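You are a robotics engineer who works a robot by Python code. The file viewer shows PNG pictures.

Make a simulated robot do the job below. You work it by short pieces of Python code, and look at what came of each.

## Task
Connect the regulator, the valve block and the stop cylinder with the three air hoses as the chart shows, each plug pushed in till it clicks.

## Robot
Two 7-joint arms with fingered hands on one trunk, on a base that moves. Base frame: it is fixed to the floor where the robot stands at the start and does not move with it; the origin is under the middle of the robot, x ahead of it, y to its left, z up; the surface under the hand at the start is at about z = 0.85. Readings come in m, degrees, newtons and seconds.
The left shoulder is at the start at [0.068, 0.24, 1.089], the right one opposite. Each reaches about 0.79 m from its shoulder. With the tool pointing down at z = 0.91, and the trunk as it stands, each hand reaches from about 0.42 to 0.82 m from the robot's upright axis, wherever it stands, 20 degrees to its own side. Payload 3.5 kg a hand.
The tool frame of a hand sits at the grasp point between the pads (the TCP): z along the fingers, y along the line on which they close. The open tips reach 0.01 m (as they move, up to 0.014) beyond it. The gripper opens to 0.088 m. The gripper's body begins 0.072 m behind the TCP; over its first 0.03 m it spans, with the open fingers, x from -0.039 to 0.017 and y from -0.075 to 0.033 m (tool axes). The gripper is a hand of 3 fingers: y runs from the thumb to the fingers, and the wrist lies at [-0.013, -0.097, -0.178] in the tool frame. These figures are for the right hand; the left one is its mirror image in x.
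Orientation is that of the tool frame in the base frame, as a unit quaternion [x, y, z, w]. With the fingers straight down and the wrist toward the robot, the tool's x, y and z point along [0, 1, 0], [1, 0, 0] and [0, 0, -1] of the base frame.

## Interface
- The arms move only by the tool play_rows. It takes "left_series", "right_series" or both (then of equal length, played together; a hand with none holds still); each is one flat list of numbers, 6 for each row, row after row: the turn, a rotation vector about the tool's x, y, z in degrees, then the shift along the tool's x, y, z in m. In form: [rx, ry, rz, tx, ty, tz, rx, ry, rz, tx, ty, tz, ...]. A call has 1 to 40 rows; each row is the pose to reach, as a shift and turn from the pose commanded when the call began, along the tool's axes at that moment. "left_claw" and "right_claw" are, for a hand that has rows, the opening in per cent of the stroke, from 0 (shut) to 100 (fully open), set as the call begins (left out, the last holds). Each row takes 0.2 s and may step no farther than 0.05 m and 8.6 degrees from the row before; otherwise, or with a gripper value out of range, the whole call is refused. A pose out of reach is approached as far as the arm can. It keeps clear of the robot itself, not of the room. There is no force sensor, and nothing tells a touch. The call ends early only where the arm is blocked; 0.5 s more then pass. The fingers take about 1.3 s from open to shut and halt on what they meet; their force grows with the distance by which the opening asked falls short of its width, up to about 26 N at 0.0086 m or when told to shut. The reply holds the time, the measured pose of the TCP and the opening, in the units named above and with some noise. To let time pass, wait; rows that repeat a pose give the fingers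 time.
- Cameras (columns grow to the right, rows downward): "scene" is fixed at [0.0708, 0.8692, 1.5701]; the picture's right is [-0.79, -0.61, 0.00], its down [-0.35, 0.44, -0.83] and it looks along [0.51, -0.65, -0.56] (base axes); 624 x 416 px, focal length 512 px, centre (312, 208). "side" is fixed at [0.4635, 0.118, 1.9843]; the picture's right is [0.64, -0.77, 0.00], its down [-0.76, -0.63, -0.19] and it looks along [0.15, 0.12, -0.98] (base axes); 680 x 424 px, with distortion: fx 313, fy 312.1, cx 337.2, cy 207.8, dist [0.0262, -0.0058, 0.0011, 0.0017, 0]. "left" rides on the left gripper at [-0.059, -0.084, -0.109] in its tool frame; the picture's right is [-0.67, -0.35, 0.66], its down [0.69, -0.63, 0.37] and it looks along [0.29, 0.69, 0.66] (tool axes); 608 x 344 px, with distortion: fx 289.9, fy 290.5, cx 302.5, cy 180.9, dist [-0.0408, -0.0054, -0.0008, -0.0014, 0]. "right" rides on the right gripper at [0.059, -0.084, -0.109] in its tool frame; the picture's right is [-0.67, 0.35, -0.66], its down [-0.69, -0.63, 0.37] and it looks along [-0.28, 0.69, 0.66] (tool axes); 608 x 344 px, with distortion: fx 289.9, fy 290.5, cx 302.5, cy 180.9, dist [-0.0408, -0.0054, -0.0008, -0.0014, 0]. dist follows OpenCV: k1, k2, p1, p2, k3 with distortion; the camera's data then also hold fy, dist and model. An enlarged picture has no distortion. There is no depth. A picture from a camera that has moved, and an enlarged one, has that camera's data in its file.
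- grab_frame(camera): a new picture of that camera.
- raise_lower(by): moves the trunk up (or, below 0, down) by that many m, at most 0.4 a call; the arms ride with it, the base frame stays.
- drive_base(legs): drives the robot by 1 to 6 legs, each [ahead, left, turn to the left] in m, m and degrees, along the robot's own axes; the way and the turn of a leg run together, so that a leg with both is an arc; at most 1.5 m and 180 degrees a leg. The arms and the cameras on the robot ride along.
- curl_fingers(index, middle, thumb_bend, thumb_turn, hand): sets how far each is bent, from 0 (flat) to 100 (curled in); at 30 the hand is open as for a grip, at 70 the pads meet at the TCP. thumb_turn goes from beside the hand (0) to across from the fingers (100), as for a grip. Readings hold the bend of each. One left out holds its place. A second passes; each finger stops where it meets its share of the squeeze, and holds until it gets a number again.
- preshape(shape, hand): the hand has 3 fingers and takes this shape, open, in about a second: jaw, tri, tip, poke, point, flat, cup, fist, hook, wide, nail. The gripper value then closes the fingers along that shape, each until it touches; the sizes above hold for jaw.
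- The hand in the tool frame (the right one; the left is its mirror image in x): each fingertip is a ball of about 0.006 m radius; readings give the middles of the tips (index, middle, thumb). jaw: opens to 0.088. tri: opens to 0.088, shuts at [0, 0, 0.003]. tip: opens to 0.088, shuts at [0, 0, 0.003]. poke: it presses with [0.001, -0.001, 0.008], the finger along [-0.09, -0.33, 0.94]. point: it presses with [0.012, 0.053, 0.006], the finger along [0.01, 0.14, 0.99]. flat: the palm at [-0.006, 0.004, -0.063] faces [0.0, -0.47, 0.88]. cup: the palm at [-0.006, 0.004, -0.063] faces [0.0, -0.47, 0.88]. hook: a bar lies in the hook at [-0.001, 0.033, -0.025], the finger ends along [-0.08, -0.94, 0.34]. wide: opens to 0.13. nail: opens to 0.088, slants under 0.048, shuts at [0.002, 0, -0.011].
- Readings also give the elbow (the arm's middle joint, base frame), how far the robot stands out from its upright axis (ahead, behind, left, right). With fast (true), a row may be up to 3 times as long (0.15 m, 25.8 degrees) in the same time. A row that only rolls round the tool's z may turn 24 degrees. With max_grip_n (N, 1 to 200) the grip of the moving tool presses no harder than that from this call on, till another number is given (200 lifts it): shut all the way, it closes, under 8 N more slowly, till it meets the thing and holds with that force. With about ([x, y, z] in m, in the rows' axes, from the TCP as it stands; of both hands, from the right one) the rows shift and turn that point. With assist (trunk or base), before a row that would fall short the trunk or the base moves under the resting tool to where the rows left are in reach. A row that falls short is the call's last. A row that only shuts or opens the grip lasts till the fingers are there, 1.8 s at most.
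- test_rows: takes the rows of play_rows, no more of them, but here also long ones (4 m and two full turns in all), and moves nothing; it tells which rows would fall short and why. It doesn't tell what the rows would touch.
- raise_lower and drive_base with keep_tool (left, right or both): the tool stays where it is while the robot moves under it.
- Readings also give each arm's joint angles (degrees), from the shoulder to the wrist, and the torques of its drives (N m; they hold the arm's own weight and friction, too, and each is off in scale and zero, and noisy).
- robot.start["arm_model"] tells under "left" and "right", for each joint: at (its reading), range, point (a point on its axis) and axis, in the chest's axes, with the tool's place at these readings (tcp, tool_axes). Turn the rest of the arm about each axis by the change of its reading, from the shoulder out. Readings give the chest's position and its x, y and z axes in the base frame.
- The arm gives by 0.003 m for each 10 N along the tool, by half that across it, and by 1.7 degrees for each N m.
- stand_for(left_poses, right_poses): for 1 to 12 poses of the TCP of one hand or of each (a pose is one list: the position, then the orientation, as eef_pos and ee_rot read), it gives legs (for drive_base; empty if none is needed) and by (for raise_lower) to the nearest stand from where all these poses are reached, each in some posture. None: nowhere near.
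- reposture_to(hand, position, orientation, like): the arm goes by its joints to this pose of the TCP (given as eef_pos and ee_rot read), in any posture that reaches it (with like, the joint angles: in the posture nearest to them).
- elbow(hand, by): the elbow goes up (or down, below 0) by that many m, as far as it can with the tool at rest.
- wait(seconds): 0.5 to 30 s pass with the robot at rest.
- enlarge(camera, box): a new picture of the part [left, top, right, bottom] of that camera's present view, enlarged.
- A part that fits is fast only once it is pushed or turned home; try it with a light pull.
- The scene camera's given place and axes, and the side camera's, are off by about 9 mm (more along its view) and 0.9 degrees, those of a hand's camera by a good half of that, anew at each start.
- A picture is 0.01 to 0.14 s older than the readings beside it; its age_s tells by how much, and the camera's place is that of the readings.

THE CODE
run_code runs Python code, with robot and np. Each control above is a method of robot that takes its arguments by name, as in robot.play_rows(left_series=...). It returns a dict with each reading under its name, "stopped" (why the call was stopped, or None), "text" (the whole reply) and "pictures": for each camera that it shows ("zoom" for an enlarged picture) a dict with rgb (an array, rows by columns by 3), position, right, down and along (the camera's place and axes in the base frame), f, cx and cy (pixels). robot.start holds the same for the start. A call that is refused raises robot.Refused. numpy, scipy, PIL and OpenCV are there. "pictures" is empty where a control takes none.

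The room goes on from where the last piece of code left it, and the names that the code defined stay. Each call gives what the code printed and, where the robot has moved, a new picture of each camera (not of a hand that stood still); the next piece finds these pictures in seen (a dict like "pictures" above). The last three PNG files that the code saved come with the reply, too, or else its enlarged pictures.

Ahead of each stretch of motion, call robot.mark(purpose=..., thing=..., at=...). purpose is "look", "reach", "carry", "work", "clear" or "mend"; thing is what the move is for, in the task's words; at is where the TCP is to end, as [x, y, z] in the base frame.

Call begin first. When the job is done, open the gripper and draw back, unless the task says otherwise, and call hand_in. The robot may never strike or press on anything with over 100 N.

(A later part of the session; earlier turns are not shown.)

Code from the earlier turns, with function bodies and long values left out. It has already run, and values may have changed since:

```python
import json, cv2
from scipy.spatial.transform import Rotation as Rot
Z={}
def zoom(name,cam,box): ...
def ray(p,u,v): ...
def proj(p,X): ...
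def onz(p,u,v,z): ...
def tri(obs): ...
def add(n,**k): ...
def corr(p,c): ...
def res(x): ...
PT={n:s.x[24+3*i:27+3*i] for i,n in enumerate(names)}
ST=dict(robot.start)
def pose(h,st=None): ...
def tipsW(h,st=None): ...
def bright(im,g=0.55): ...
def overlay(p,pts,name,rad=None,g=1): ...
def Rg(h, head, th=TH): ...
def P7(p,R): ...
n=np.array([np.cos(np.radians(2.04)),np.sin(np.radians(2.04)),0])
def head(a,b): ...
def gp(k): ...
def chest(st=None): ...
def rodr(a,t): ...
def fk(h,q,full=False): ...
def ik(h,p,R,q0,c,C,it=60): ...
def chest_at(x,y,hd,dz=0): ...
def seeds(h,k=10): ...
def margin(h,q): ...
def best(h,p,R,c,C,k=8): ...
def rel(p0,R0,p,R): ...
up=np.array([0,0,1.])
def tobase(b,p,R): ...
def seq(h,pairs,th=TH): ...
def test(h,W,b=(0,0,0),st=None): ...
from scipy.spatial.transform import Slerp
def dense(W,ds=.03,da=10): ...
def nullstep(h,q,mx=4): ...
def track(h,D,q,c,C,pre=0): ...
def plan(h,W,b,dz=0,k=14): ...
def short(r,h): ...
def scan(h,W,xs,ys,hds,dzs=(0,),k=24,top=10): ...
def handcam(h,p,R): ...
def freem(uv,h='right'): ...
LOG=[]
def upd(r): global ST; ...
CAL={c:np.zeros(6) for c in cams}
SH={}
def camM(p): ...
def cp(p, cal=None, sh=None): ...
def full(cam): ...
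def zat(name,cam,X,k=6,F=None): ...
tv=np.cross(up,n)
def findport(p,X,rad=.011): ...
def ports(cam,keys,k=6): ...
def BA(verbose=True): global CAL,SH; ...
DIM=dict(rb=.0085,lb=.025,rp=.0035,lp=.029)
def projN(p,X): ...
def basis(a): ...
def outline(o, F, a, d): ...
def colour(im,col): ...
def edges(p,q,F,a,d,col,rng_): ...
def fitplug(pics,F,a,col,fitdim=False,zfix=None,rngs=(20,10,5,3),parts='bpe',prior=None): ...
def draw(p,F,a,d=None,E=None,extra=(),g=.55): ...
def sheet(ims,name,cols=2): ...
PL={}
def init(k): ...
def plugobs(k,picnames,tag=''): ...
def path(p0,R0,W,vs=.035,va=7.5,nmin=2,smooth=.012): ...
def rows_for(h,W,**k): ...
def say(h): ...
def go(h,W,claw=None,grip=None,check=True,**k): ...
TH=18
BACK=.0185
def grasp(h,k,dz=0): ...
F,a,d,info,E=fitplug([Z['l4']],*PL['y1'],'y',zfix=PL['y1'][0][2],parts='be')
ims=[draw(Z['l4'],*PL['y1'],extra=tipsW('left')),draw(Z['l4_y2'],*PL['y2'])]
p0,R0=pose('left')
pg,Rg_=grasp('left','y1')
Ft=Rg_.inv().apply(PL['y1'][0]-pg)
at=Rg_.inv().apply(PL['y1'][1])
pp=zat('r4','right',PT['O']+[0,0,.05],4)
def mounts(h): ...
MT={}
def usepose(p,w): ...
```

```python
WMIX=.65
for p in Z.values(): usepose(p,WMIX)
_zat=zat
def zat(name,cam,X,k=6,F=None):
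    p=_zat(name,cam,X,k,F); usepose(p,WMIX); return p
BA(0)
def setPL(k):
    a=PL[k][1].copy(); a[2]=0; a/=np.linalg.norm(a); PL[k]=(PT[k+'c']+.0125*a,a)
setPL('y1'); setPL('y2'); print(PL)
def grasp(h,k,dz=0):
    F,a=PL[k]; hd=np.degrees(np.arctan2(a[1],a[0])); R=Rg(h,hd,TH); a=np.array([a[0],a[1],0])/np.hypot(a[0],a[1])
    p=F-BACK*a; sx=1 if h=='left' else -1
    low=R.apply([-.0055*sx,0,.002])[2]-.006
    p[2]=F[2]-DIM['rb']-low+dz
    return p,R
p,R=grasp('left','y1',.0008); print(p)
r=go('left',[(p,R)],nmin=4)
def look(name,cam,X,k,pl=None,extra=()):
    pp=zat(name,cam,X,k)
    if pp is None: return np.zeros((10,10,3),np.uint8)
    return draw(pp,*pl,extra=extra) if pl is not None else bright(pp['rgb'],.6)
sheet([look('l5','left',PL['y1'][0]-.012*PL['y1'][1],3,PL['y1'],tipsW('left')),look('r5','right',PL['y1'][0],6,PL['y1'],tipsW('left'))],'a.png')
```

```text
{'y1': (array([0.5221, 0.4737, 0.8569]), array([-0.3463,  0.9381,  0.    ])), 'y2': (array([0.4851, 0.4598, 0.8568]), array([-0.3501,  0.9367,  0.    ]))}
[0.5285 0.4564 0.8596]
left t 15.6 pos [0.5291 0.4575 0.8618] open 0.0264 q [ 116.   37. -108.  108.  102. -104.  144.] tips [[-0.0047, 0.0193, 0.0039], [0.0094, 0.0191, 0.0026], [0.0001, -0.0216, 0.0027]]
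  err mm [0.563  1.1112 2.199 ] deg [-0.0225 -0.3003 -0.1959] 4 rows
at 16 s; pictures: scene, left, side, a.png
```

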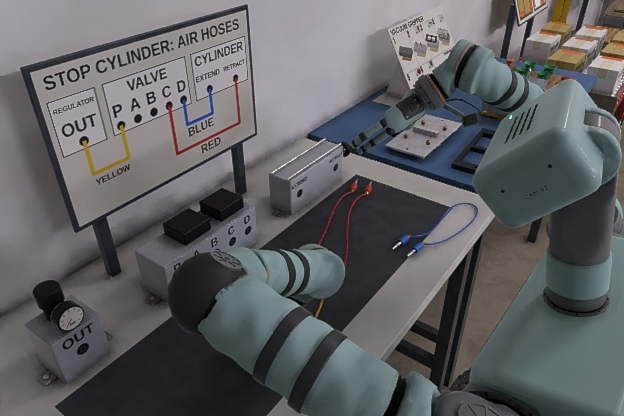

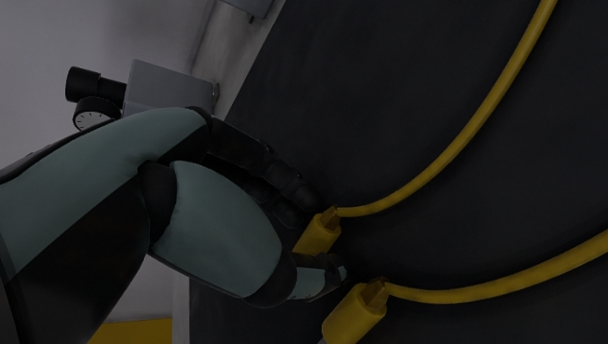

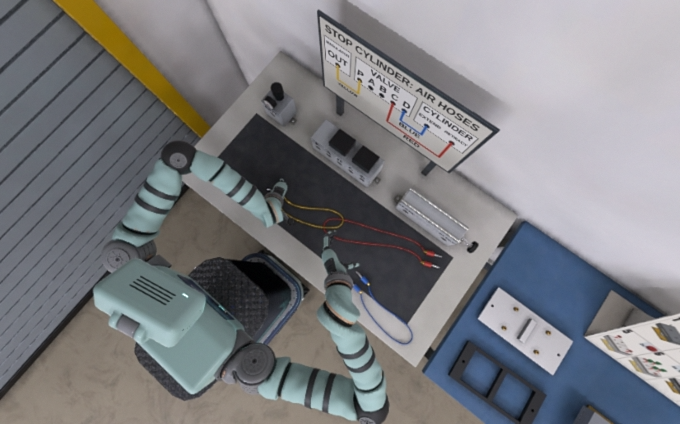

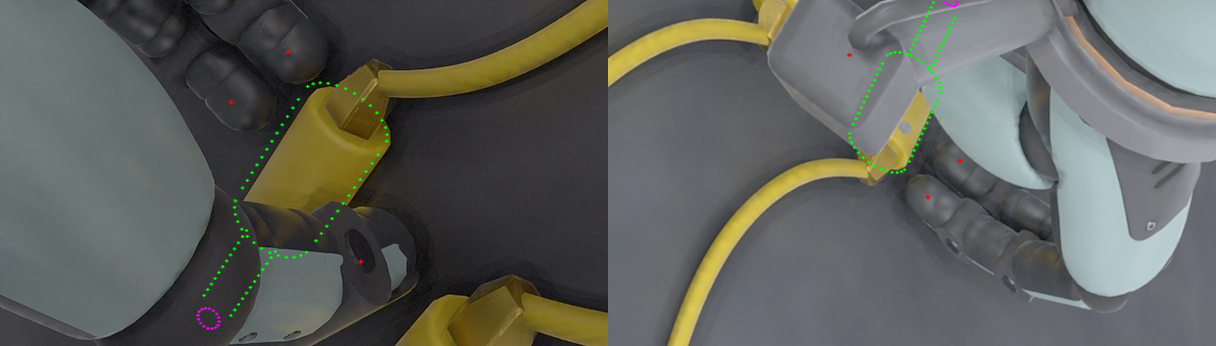

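```python
print(LOG[-2]['left_joint torques'],LOG[-1]['left_joint torques'])
def claw(h,c,grip=None,shift=(0,0,0)):
    p,R=pose(h); a={h+'_series':[0,0,0]+list(map(float,R.inv().apply(shift))),h+'_claw':c}
    if grip: a['max_grip_n']=grip
    r=upd(robot.play_rows(**a)); say(h); return r
claw('left',0)
print(ST['left_joint torques'],ST['left_bend'])
sheet([look('l6','left',PL['y1'][0]-.012*PL['y1'][1],3,PL['y1'],tipsW('left')),look('r6','right',PL['y1'][0],6,PL['y1'],tipsW('left'))],'a.png')
```

```text
[13.33, 4.51, 5.21, -1.14, -0.32, -0.35, 0.02] [10.83, 3.22, 3.88, -0.23, 0.25, 0.26, -0.04]
left t 16.9 pos [0.5296 0.4576 0.8622] open 0.0092 q [ 116.   37. -108.  108.  102. -104.  145.] tips [[-0.0051, 0.0106, 0.0036], [0.0086, 0.0111, 0.0024], [0.0013, -0.0102, 0.0026]]
[10.49, 2.81, 3.76, -0.16, 0.32, 0.19, -0.09] [65.0, 66.0, 66.0, 100.0]
at 17 s; pictures: scene, left, side, a.png
```

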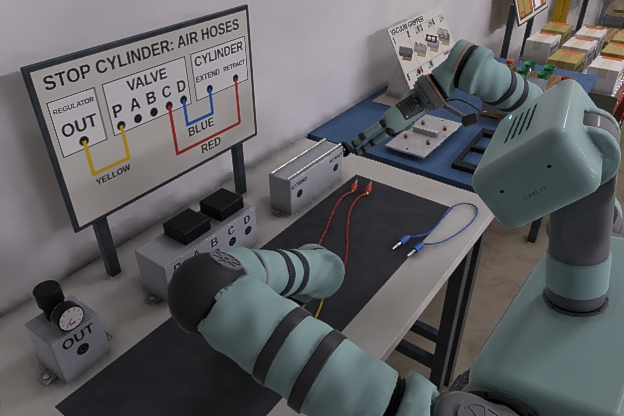

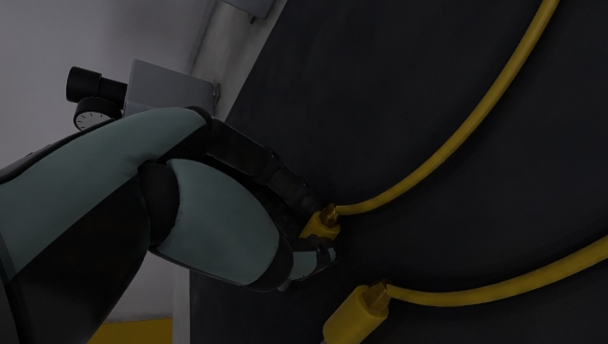

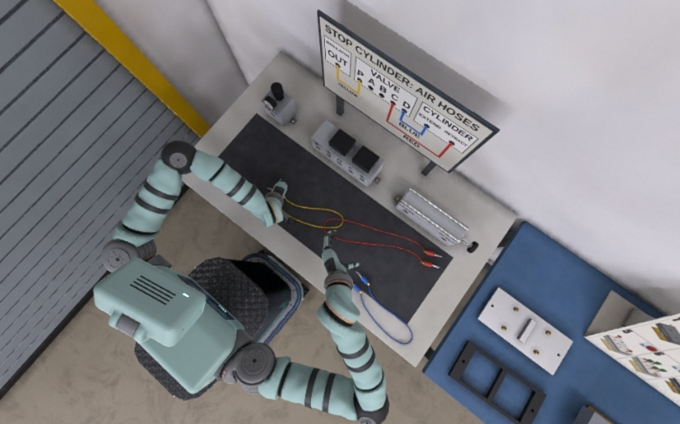

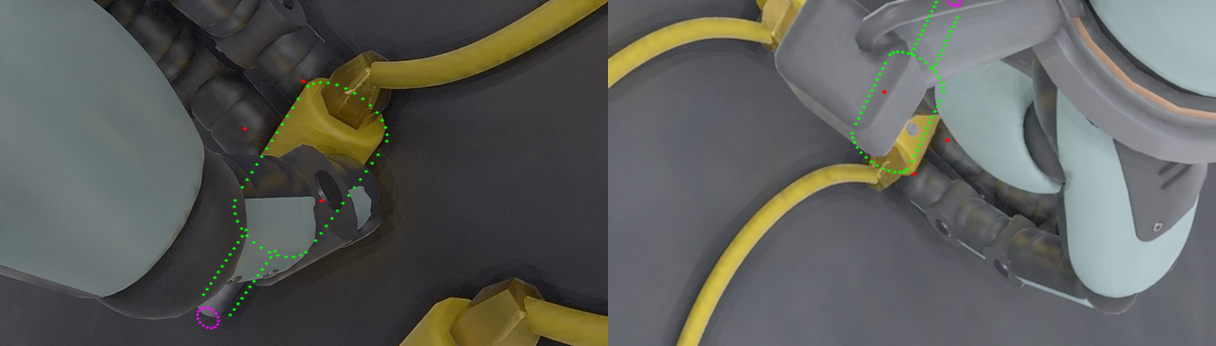

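```python
p0,R0=pose('left'); HOLD=(R0.inv().apply(PL['y1'][0]-p0),R0.inv().apply(PL['y1'][1])); print(HOLD)
def held(h):
    p,R=pose(h); return p+R.apply(HOLD[0]),R.apply(HOLD[1])
robot.mark(purpose='carry',thing='yellow hose plug to valve port P',at=list(map(float,PT['P']-n*.02)))
r=go('left',[(p0+.045*up,R0)],vs=.015,nmin=5)
print(ST['left_joint torques'],ST['left_bend'])
F,a=held('left')
sheet([look('l7','left',F,3,(F,a),tipsW('left')),look('r7','right',F,6,(F,a),tipsW('left')),look('s7','side',F,6,(F,a)),look('c7','scene',F,6,(F,a))],'a.png')
```

```text
(array([ 0.0152, -0.0015,  0.0105]), array([ 0.9517, -0.0034,  0.3069]))
left t 18.2 pos [0.5301 0.4582 0.9047] open 0.0066 q [ 121.   40. -107.  110.  108. -106.  142.] tips [[-0.0073, 0.0125, 0.0047], [0.0101, 0.0097, 0.0035], [-0.0003, -0.0091, 0.0023]]
  err mm [ 0.5  0.6 -2.5] deg [-0.0559  0.3151  0.0497] 5 rows
[13.0, 3.88, 4.89, -1.58, -0.26, -0.38, -0.01] [64.0, 66.0, 68.0, 100.0]
at 18 s; pictures: scene, left, side, a.png
```

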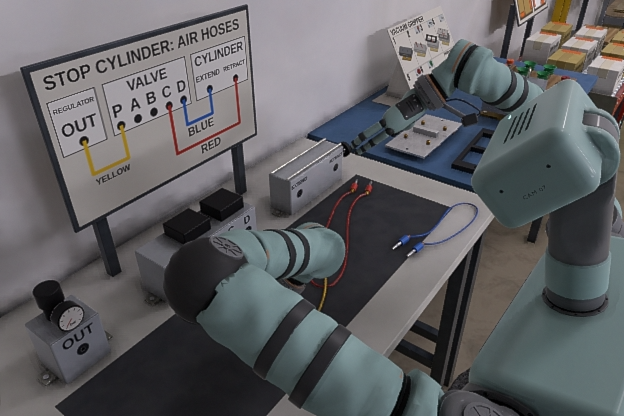

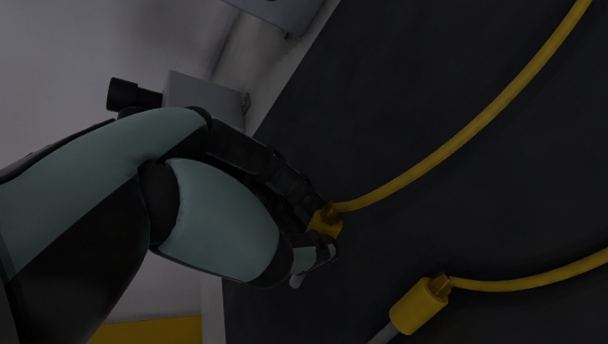

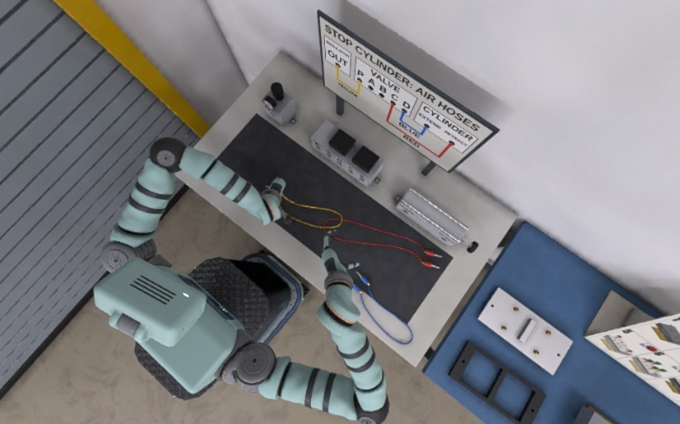

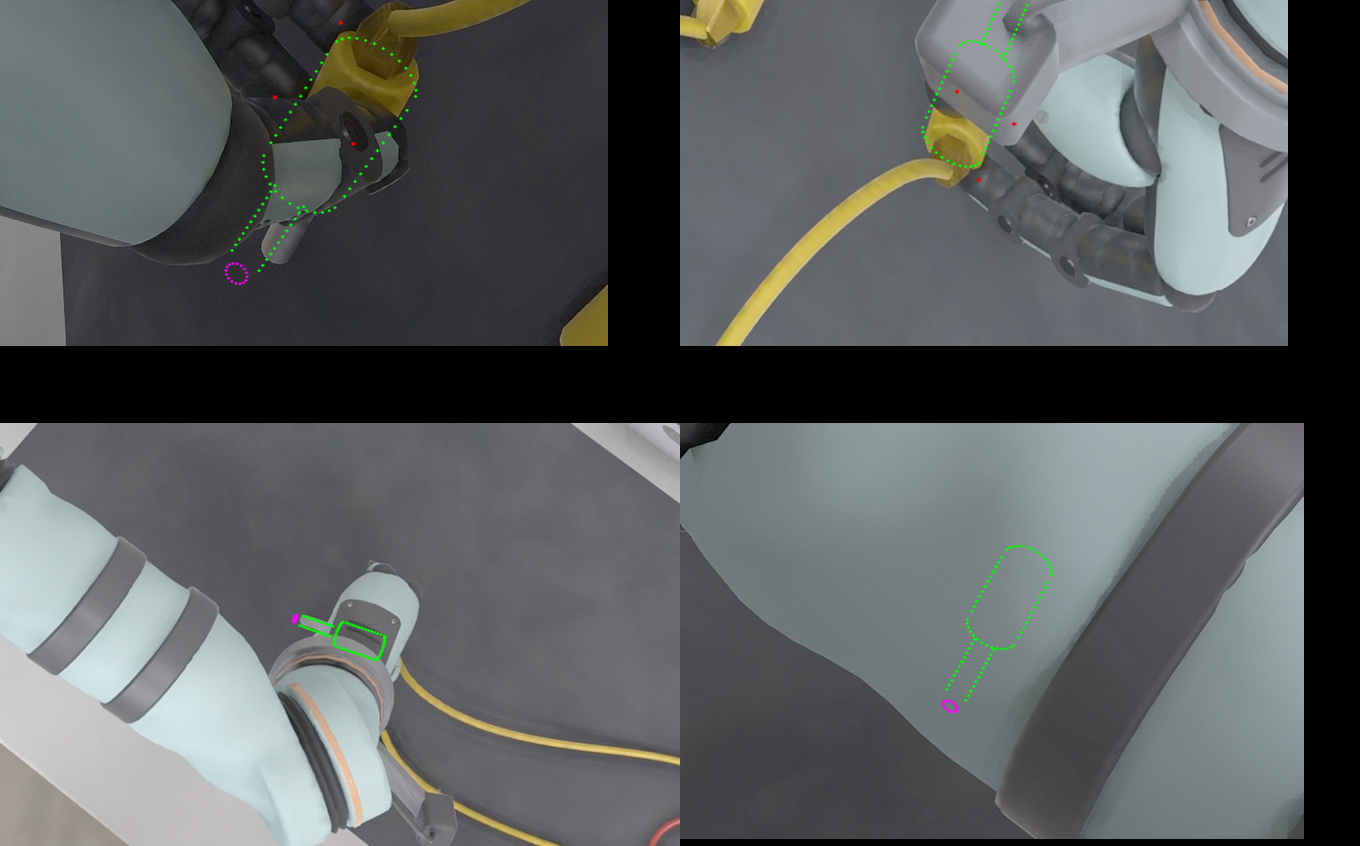

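```python
F0,a0=held('left')
Z['l7b']=zat('l7b','left',F0-.004*a0,4.5)
pics=[Z['l7b'],Z['r7'],Z['s7']]
tip,rs=tri([(cp(Z['l7']),277,252),(cp(Z['s7']),302,620-423)]); rear,rs2=tri([(cp(Z['l7']),372,72),(cp(Z['r7']),955-680,140)])
print(tip,rs,rear,rs2,np.linalg.norm(tip-rear))
a=(tip-rear)/np.linalg.norm(tip-rear); F=rear+DIM['lb']*a
F,a,d,info,E=fitplug(pics,F,a,'y',rngs=(8,5,3)); print(F,a,info)
p0,R0=pose('left'); print('in tool',R0.inv().apply(F-p0),R0.inv().apply(a),np.degrees(np.arcsin(a[2])))
sheet([draw(p,F,a,extra=tipsW('left')) for p in pics]+[bright(Z['l7b']['rgb'],.45)],'a.png')
```

```text
[0.5154 0.5008 0.8903] [0.0004, 0.0004] [0.5291 0.4456 0.904 ] [0.0001, 0.0001] 0.058475871048292376
[0.5248 0.477  0.8937] [-0.3854  0.9188 -0.0855] (60, 73, 0.6)
in tool [0.0152 0.0015 0.0165] [ 0.9206 -0.0458  0.3878] -4.90556340739733
at 18 s; pictures: a.png
```

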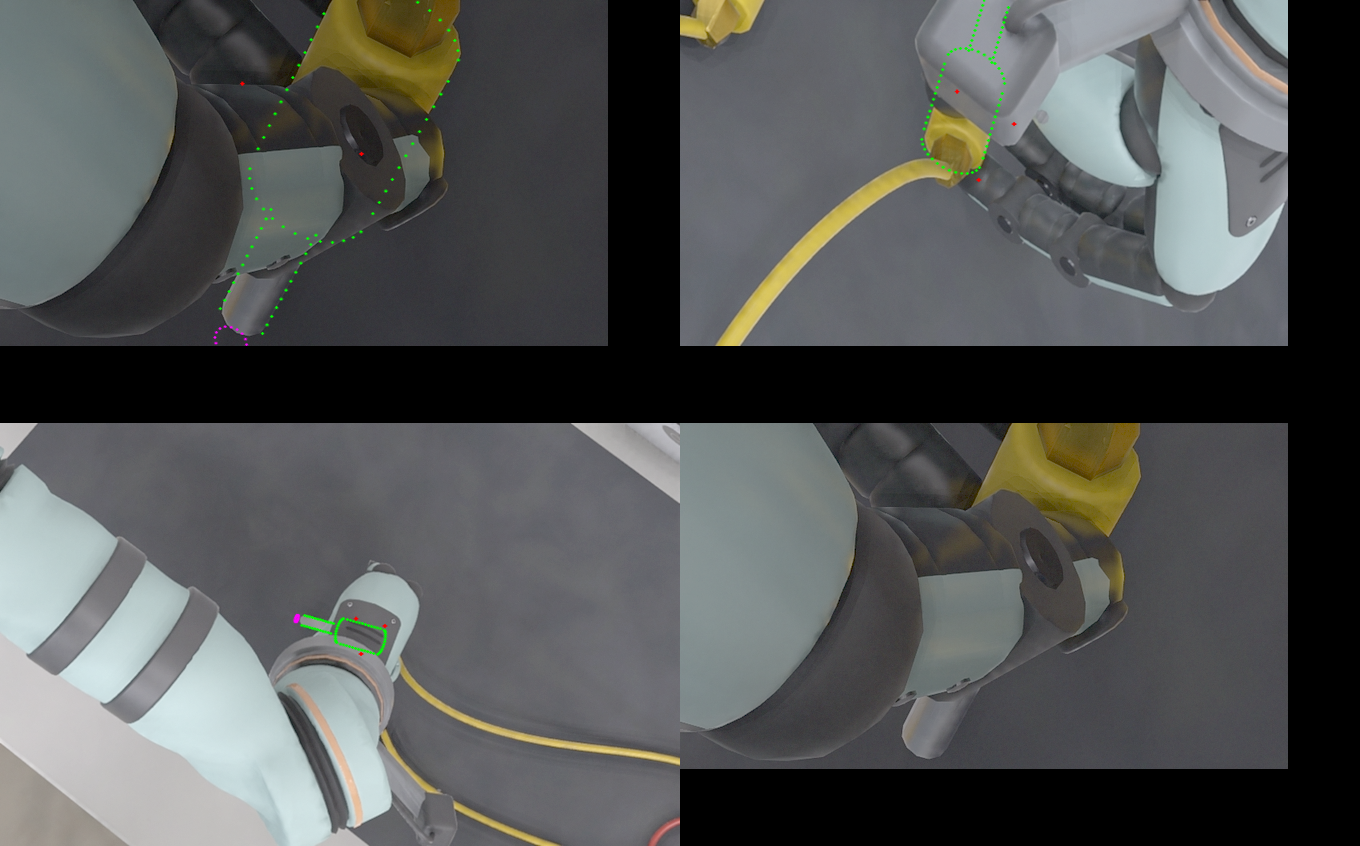

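```python
A=zat('l7c','left',F0-.008*a0,3.2)
r=upd(robot.wait(seconds=1.0)); say('left')
B=zoom('l8','left',[0,0,10,10]) if False else zat('l8','left',F0-.008*a0,3.2)
sheet([bright(A['rgb'],.45),bright(B['rgb'],.45)],'a.png')
print(A['cx'],A['cy'],B['cx'],B['cy'])
```

```text
left t 19.2 pos [0.53   0.4583 0.9042] open 0.0067 q [ 121.   40. -107.  110.  108. -106.  142.] tips [[-0.0039, 0.0121, 0.0037], [0.0101, 0.0097, 0.0035], [-0.0003, -0.0091, 0.0023]]
275.7 -37.0 278.9 -35.0
at 19 s; pictures: scene, side, a.png
```

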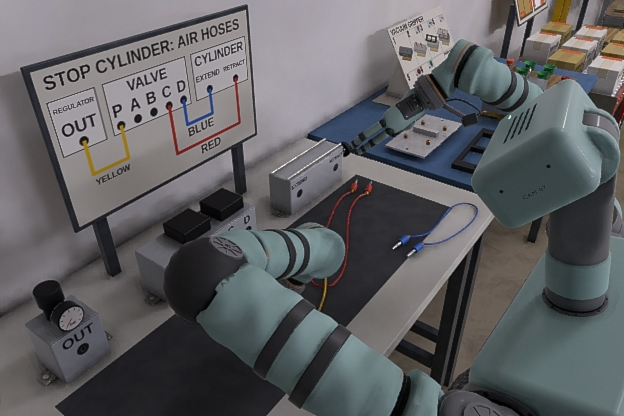

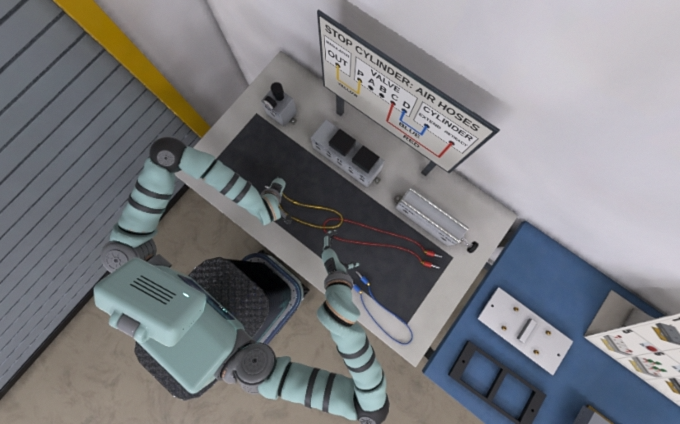

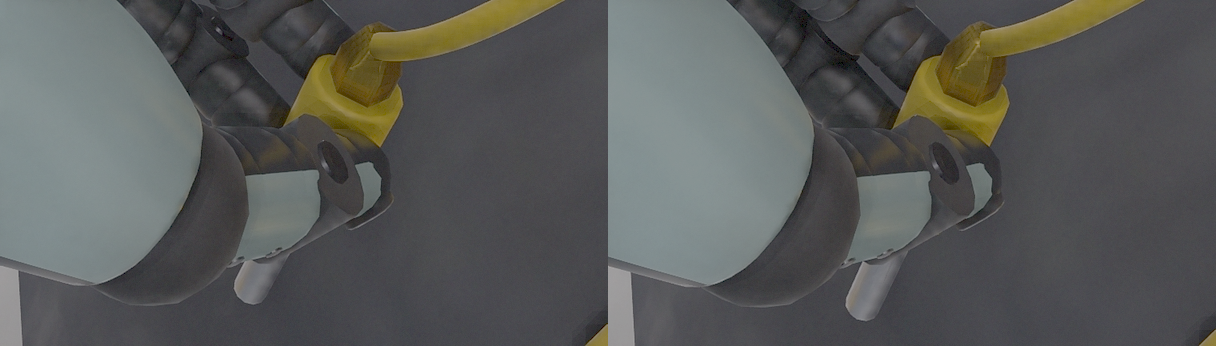

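```python
ims=[]
for i in range(2):
    r=upd(robot.wait(seconds=.5)); say('left')
    B=zat(f'l9{i}','left',F0-.008*a0,3.2); ims.append(bright(B['rgb'],.45)); print(B['cx'],B['cy'])
ims.append(look('r9','right',F0,6)); ims.append(look('s9','side',F0,6))
sheet(ims,'a.png')
```

```text
left t 19.8 pos [0.53   0.4584 0.9042] open 0.0067 q [ 121.   40. -107.  110.  108. -106.  142.] tips [[-0.0028, 0.0123, 0.0037], [0.0101, 0.0097, 0.0035], [-0.0003, -0.0091, 0.0023]]
278.9 -36.9
left t 20.3 pos [0.53   0.4584 0.9042] open 0.0067 q [ 121.   40. -107.  110.  108. -106.  142.] tips [[-0.0028, 0.0123, 0.0037], [0.0101, 0.0097, 0.0035], [-0.0003, -0.0091, 0.0023]]
278.9 -36.9
at 20 s; pictures: scene, side, a.png
```

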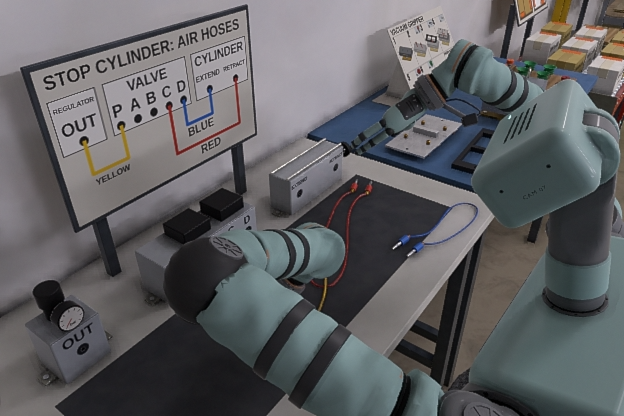

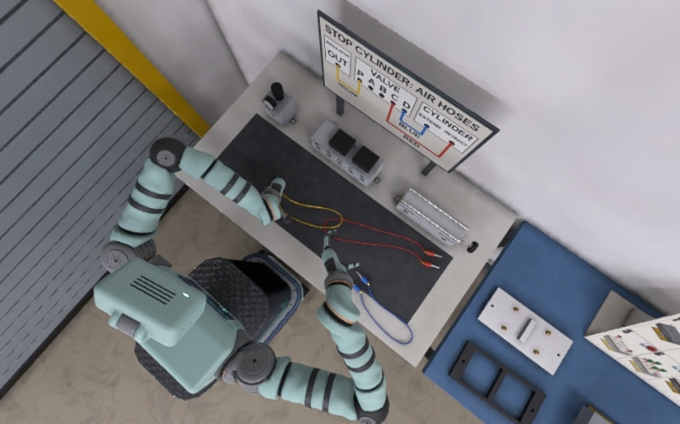

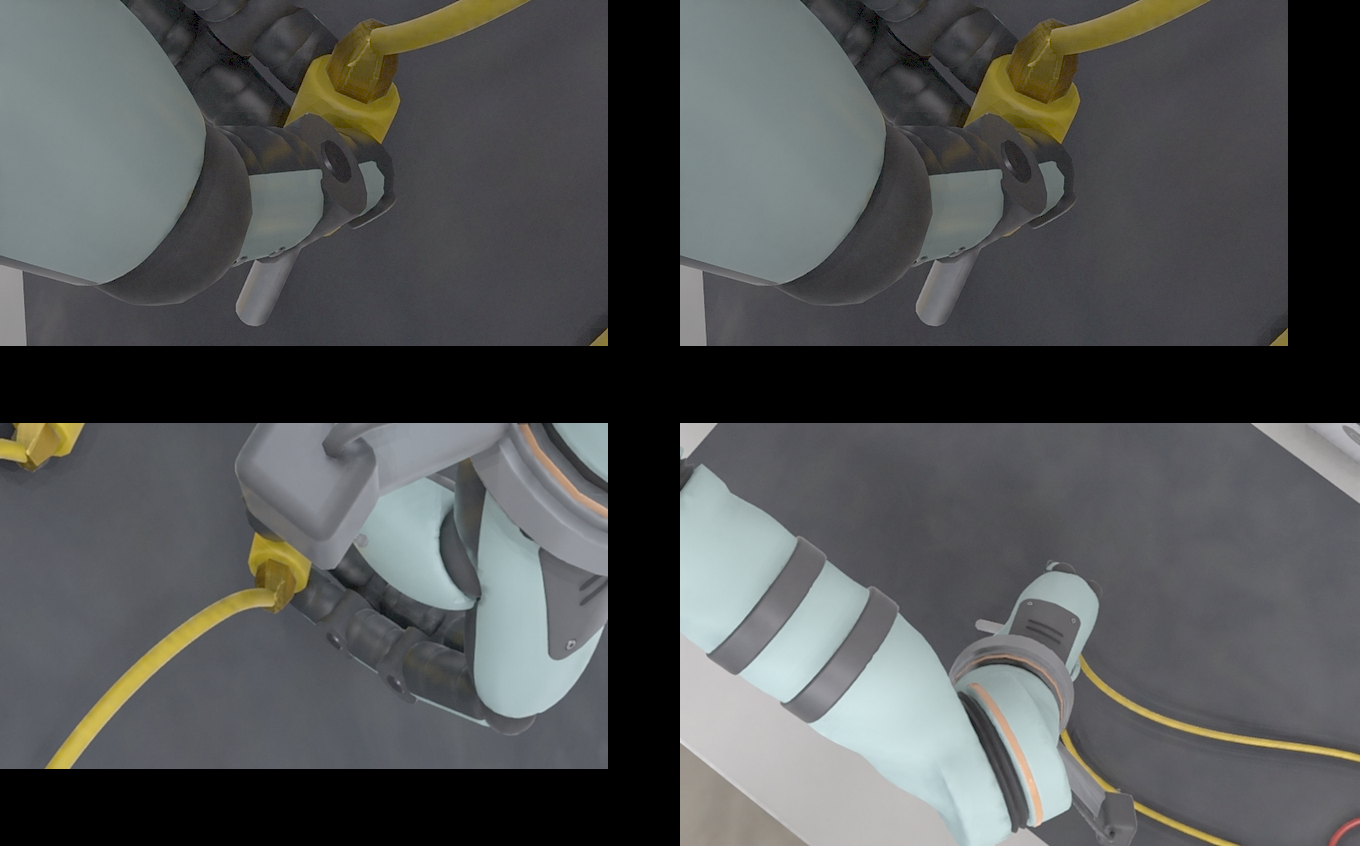

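```python
_outline=outline
def outline(o,F,a,d):
    P,Tg,K,Cn=_outline(o,F,a,d)
    w=o-F-d['lp']*a; wp=w-(w@a)*a; e1=wp/np.linalg.norm(wp); e2=np.cross(a,e1)
    t=np.linspace(-.9,.9,7)+(np.pi if w@a>0 else 0); rt=.0019
    Pt=F+d['lp']*a+rt*(np.cos(t)[:,None]*e1+np.sin(t)[:,None]*e2); Tt=-np.sin(t)[:,None]*e1+np.cos(t)[:,None]*e2
    return np.r_[P,Pt],np.r_[Tg,Tt],np.r_[K,['p']*7],np.r_[Cn,np.tile(F+(d['lp']-.004)*a,(7,1))]
# check the tip model on the plugs as they lay
for k in('y1','y2'):
    p=Z['l3_'+k]; F,a,d,info,E=fitplug([p],*PL[k],'y',zfix='level',parts='be'); q=cp(p)
    ed=[e for e in edges(p,q,F,a,DIM,'y',8) if e[0]>=76]; u=projN(q,outline(q['position'],F,a,DIM)[0]); print(k,[round(float((e[1]-u[e[0]])@e[2]),1) for e in ed])
tip,rs=tri([(cp(Z['l91']),253,313),(cp(Z['s9']),977-680,623-423)]); rear,rs2=tri([(cp(Z['l91']),353,87),(cp(Z['r9']),279,566-423)])
print(tip,rs,rear,rs2,np.linalg.norm(tip-rear))
a=(tip-rear)/np.linalg.norm(tip-rear); F=rear+DIM['lb']*a
pics=[Z['l91'],Z['r9'],Z['s9']]
F,a,d,info,E=fitplug(pics,F,a,'y',rngs=(8,5,3)); print(F,a,info)
p0,R0=pose('left'); print('in tool',R0.inv().apply(F-p0),R0.inv().apply(a),np.degrees(np.arcsin(a[2])))
sheet([draw(p,F,a,extra=tipsW('left')) for p in pics],'a.png')
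```

```text
y1 [2.5, 3.0, 3.0, 3.0, 3.0, 2.5, 2.5]
y2 [3.0, 3.5, 3.5, 3.5, 3.0, 3.0, 2.5]
[0.5119 0.502  0.8902] [0.0002, 0.0002] [0.5267 0.4374 0.9111] [0.0002, 0.0002] 0.06942842846996213
[0.521  0.4637 0.9029] [-0.3001  0.9215 -0.2466] (49, 65, 0.53)
in tool [ 0.0073 -0.0066  0.0037] [0.8445 0.0373 0.5343] -14.277742841567624
at 20 s; pictures: a.png
```

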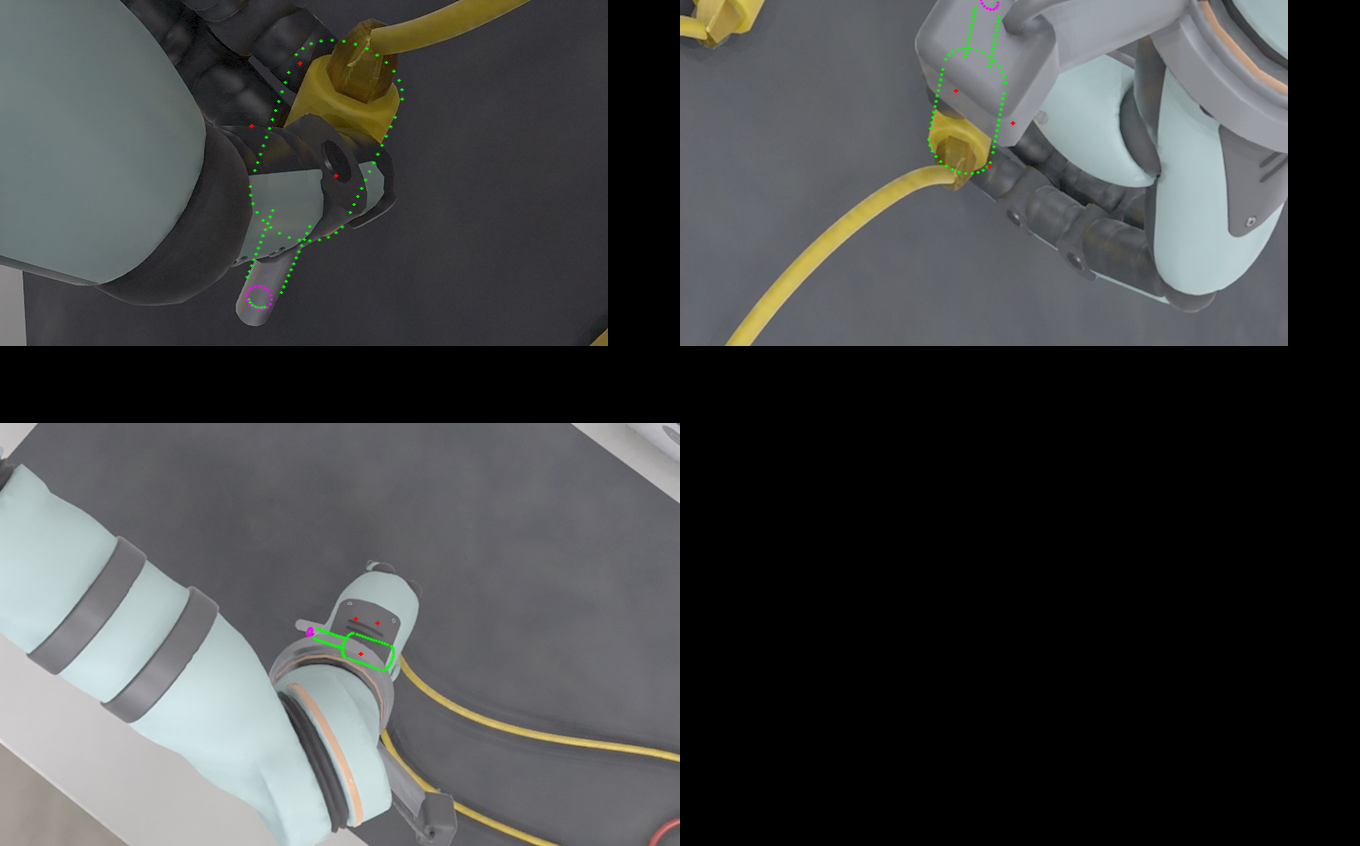

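```python
DIM['lp']=.0297; LT=DIM['lp']+DIM['lb']
o,dd=ray(cp(Z['l91']),353,87); b=(o-tip)@dd; disc=b*b-((o-tip)@(o-tip)-LT**2); rear=o+dd*(-b-np.sqrt(disc))
a=(tip-rear)/LT; F=rear+DIM['lb']*a; print(F,a)
F,a,d,info,E=fitplug(pics,F,a,'y',rngs=(8,5,3)); print(F,a,info)
print('in tool',R0.inv().apply(F-p0),R0.inv().apply(a),np.degrees(np.arcsin(a[2])))
sheet([draw(p,F,a,extra=tipsW('left')) for p in pics],'a.png')
```

```text
[0.5237 0.4751 0.8944] [-0.3997  0.9055 -0.1425]
[0.5235 0.4748 0.895 ] [-0.4065  0.9044 -0.1299] (73, 93, 0.54)
in tool [ 0.0139 -0.0004  0.0142] [ 0.9003 -0.0687  0.4298] -7.461962978357909
at 20 s; pictures: a.png
```

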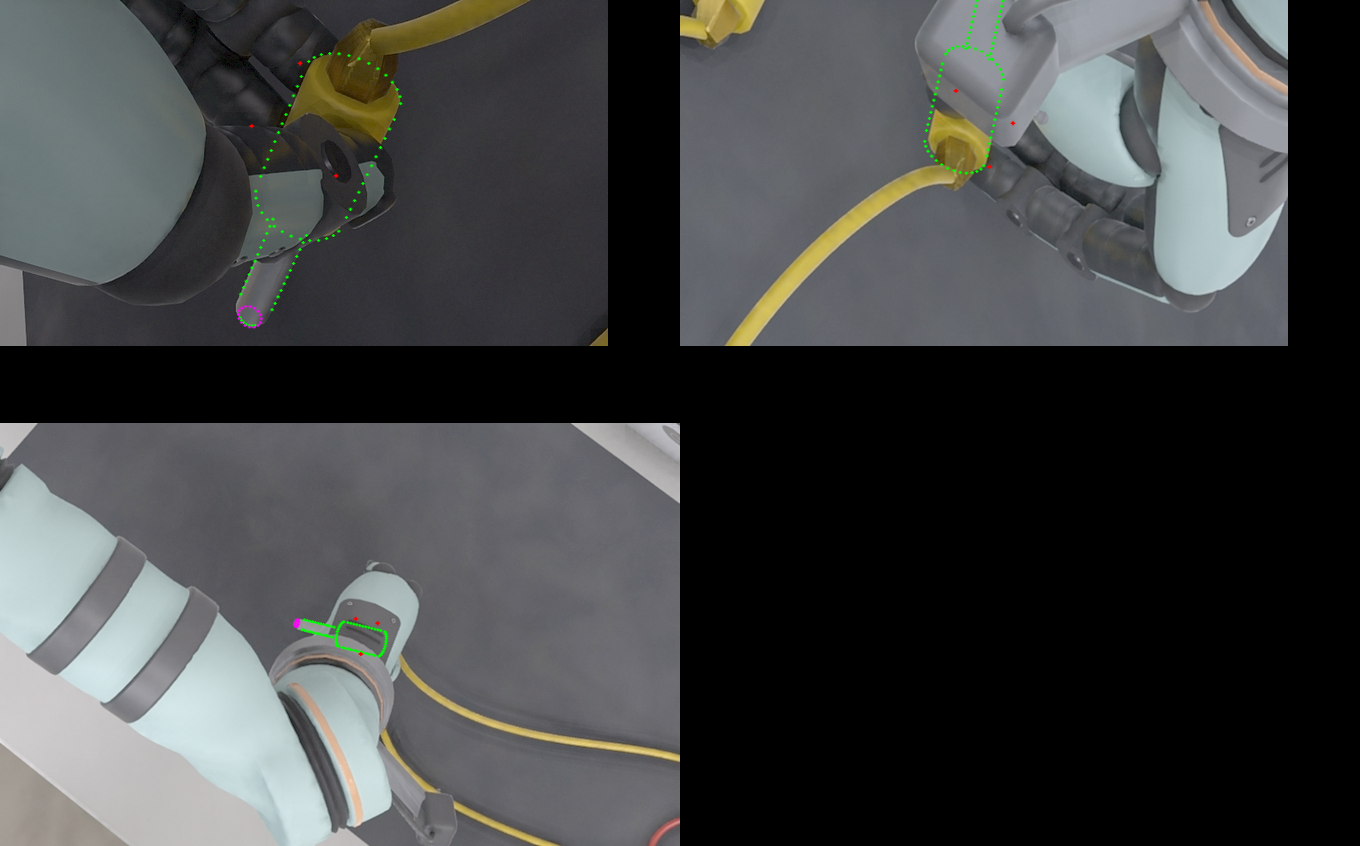

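```python
HOLD=(R0.inv().apply(F-p0),R0.inv().apply(a))
def setn():
    global n,tv
    A=np.array([PT[k] for k in 'OPABCDER']); s=np.polyfit(A[:,1],A[:,0],1)[0]; n=np.array([1,-s,0]); n/=np.linalg.norm(n); tv=np.cross(up,n)
    print('n',np.degrees(np.arctan2(n[1],n[0])),'face offsets',np.round((A-A.mean(0))@n*1e3,1))
setn()
def aim(h,port,gap,roll=0):
    # hand pose with the held pin level, on the port's axis, its tip gap short of the face
    Ft,at=HOLD; y=np.array([0,1.,0]); y-=at*(y@at); y/=np.linalg.norm(y)
    yw=Rot.from_rotvec(n*np.radians(roll)).apply(-tv if h=='left' else tv)
    R=Rot.from_matrix(np.c_[n,yw,np.cross(n,yw)]@np.c_[at,y,np.cross(at,y)].T)
    return PT[port]-n*(gap+DIM['lp'])-R.apply(Ft),R
p,R=aim('left','P',.012); print(p)
p0,R0=pose('left'); mid=Slerp([0,1],Rot.concatenate([R0,R]))
r=go('left',[(p0+.45*(p-p0)+.015*up,mid(.7)),(p-.03*n,R),(p,R)],vs=.025,va=7)
def views(tag,h,port,pl=None,cams_=('left','right','side','scene'),ks=None):
    F,a=pl or held(h); X=(F+PT[port])/2 if port else F; out={}
    for c in cams_:
        k=(ks or {}).get(c,3.2 if c==h else 6); out[c]=zat(f'{tag}_{c}',c,(F-.004*a) if c==h else X,k)
    return out
V=views('v1','left','P'); F,a=held('left')
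sheet([draw(p,F,a,extra=[PT['P']]) for p in V.values() if p is not None],'a.png')
```

```text
n 2.2122965168902042 face offsets [ 0.1 -0.   0.  -0.   0.  -0.  -0.1  0.1]
[0.6842 0.4473 0.9066]
left t 24.6 pos [0.6812 0.4458 0.9067] open 0.0 q [ 93.  52. -80.  77. 126. -47. -54.] tips [[-0.0048, -0.0041, 0.0009], [0.0108, 0.0042, 0.0032], [0.0027, 0.0056, -0.001]]
  err mm [-2.9831 -1.5067  0.0805] deg [-0.4046 -0.1278 -0.126 ] 19 rows
at 25 s; pictures: scene, left, side, a.png
```

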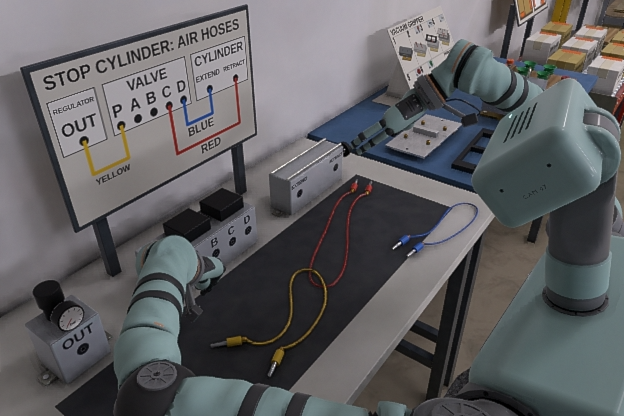

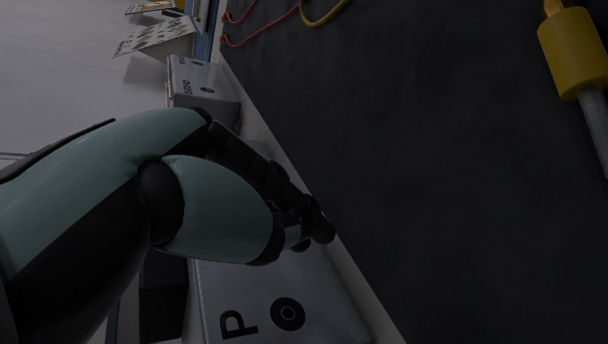

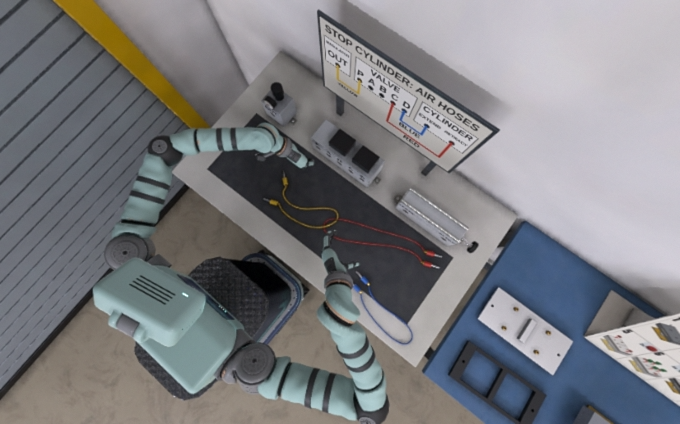

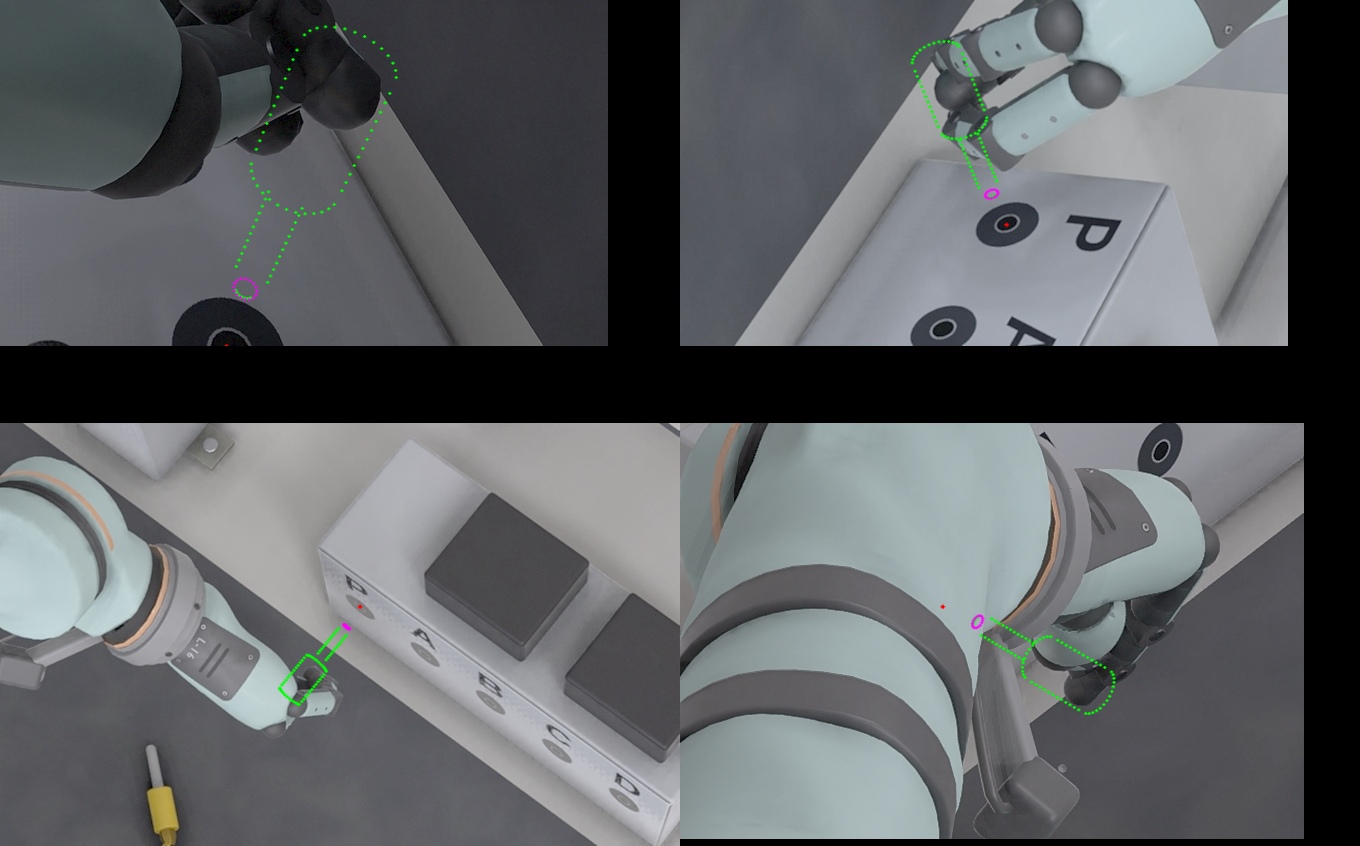

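```python
p0,R0=pose('left')
for nm,a_,b_ in(('mid mcp',(415,85),(297,285)),('idx mcp',(377,25),(276,305))):
    X,rs=tri([(cp(V['right']),*a_),(cp(V['side']),*b_)]); print(nm,R0.inv().apply(X-p0),rs)
ports('left','PEDR',3.5)
t=onz(cp(V['side']),151,747-423,.857); b=onz(cp(V['side']),165,838-423,.857); a=(t-b)/np.linalg.norm(t-b); print(t,b,np.degrees(np.arctan2(a[1],a[0])))
F=t-DIM['lp']*a
pics=[zat('y1_'+c,c,F,6 if c!='left' else 2) for c in('side','scene','right','left')]; pics=[p for p in pics if p is not None]
F,a,d,info,E=fitplug(pics[:3],F,a,'y',zfix='level'); print(F,a,info); PL['y1']=(F,a)
hp=zat('hand_r','right',p0+R0.apply([0,0,-.045]),3.5); hs=zat('hand_s','side',p0+R0.apply([0,0,-.045]),6)
ax=[p0+R0.apply([x,y,z]) for x,y,z in[(0,0,0),(.024,.03,-.05),(.039,-.05,-.1)]]
sheet([draw(p,F,a) for p in pics],'a.png'); sheet([draw(hp,F,a,extra=ax+tipsW('left')),draw(hs,F,a,extra=ax)],'b.png')
```

```text
mid mcp [ 0.0073  0.0318 -0.0681] [0.0002, 0.0002]
idx mcp [-0.0105  0.0277 -0.0662] [0.0006, 0.0006]
P 6.7 0.011; E 1.8 0.0106; D none; R 2.1 0.0103; 
[0.6024 0.5023 0.857 ] [0.5642 0.4569 0.857 ] 49.9020191497887
[0.5841 0.48   0.8576] [0.6143 0.789  0.0001] (219, 238, 0.53)
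at 25 s; pictures: a.png, b.png
```

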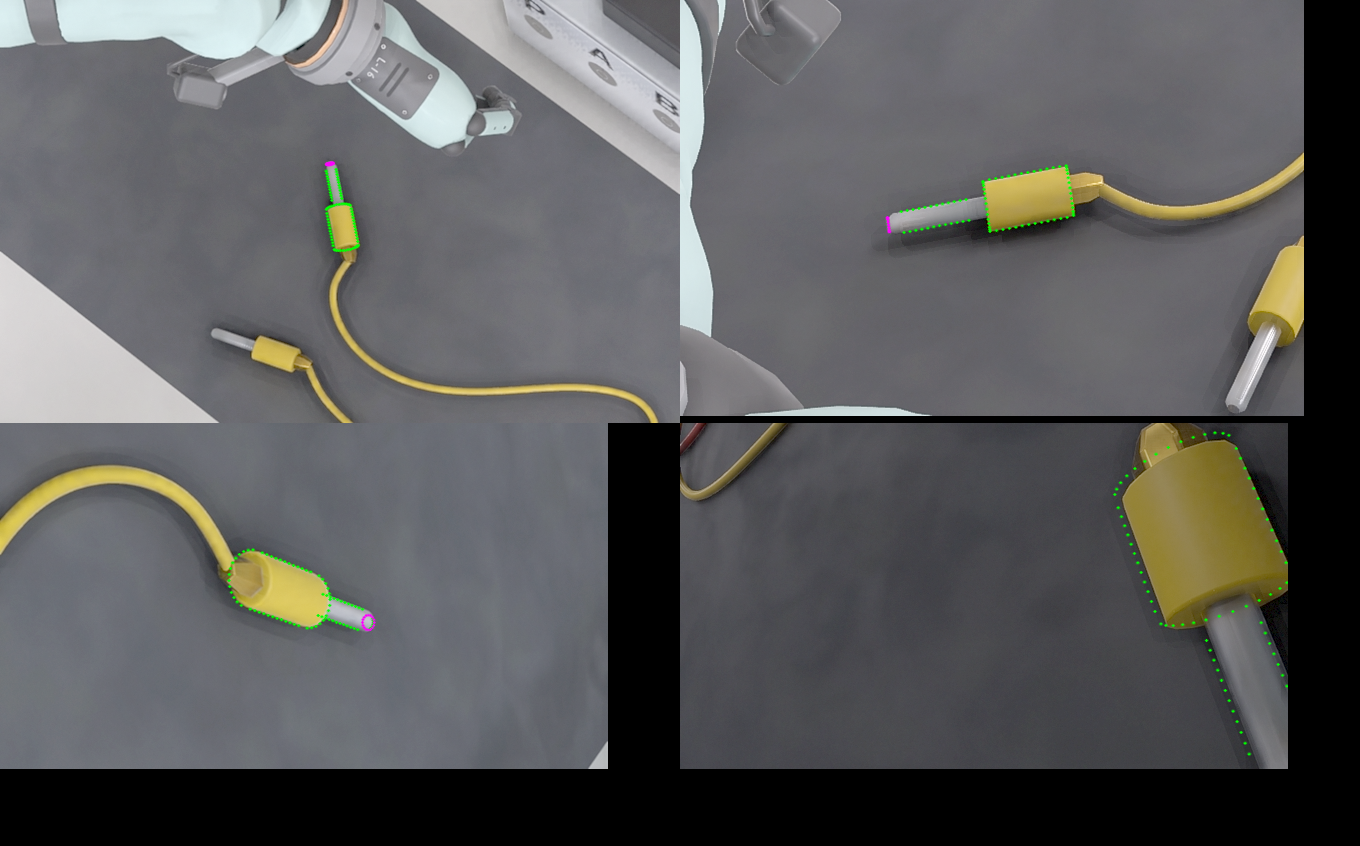

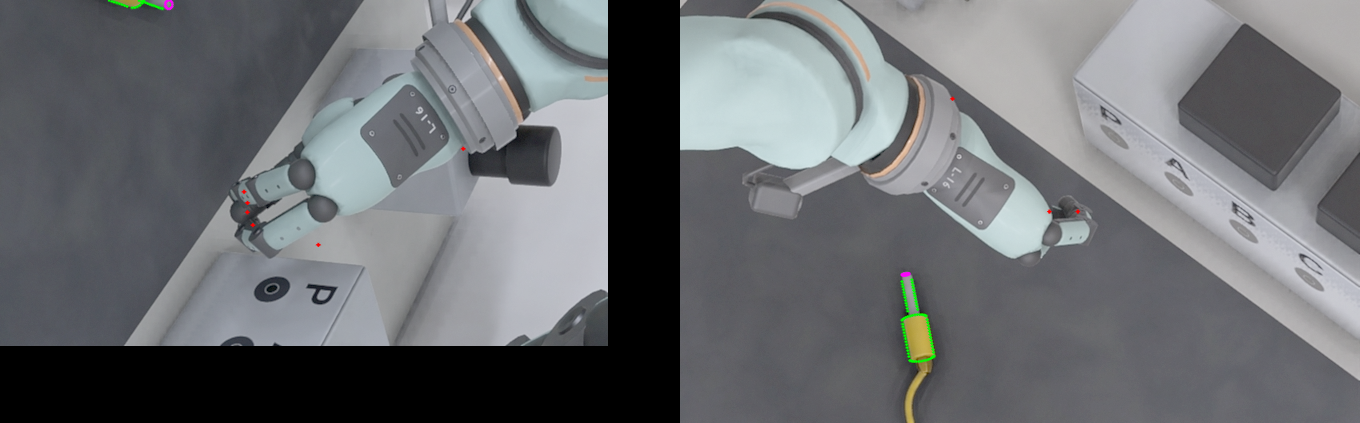

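```python
X=p0+R0.apply([0.01,.015,-.02]); ims=[]
for c in('right','side','scene'):
    p=zat('f_'+c,c,X,6); q=cp(p); u=proj(q,X); s=3 if c!='side' else 5
    x0,y0=int(u[0]-300/s),int(u[1]-300/s); M=np.array([[s,0,-x0*s],[0,s,-y0*s]],float)
    im=cv2.warpAffine(bright(p['rgb'],.55),M,(600,600),flags=cv2.INTER_CUBIC)
    for xx,col in((.0185,(255,0,0)),(.024,(0,255,0))):
        for zz in(0,-.01,-.02,-.03,-.04,-.05):
            w=(proj(q,p0+R0.apply([xx,.004-.5*zz,zz]))-[x0,y0]-.5)*s; cv2.circle(im,(int(w[0]),int(w[1])),3,col,-1)
    ims.append(im); print(c,x0,y0,s)
sheet(ims,'a.png',3)
```

```text
right 204 75 3
side 279 151 5
scene 209 109 3
at 25 s; pictures: a.png
```

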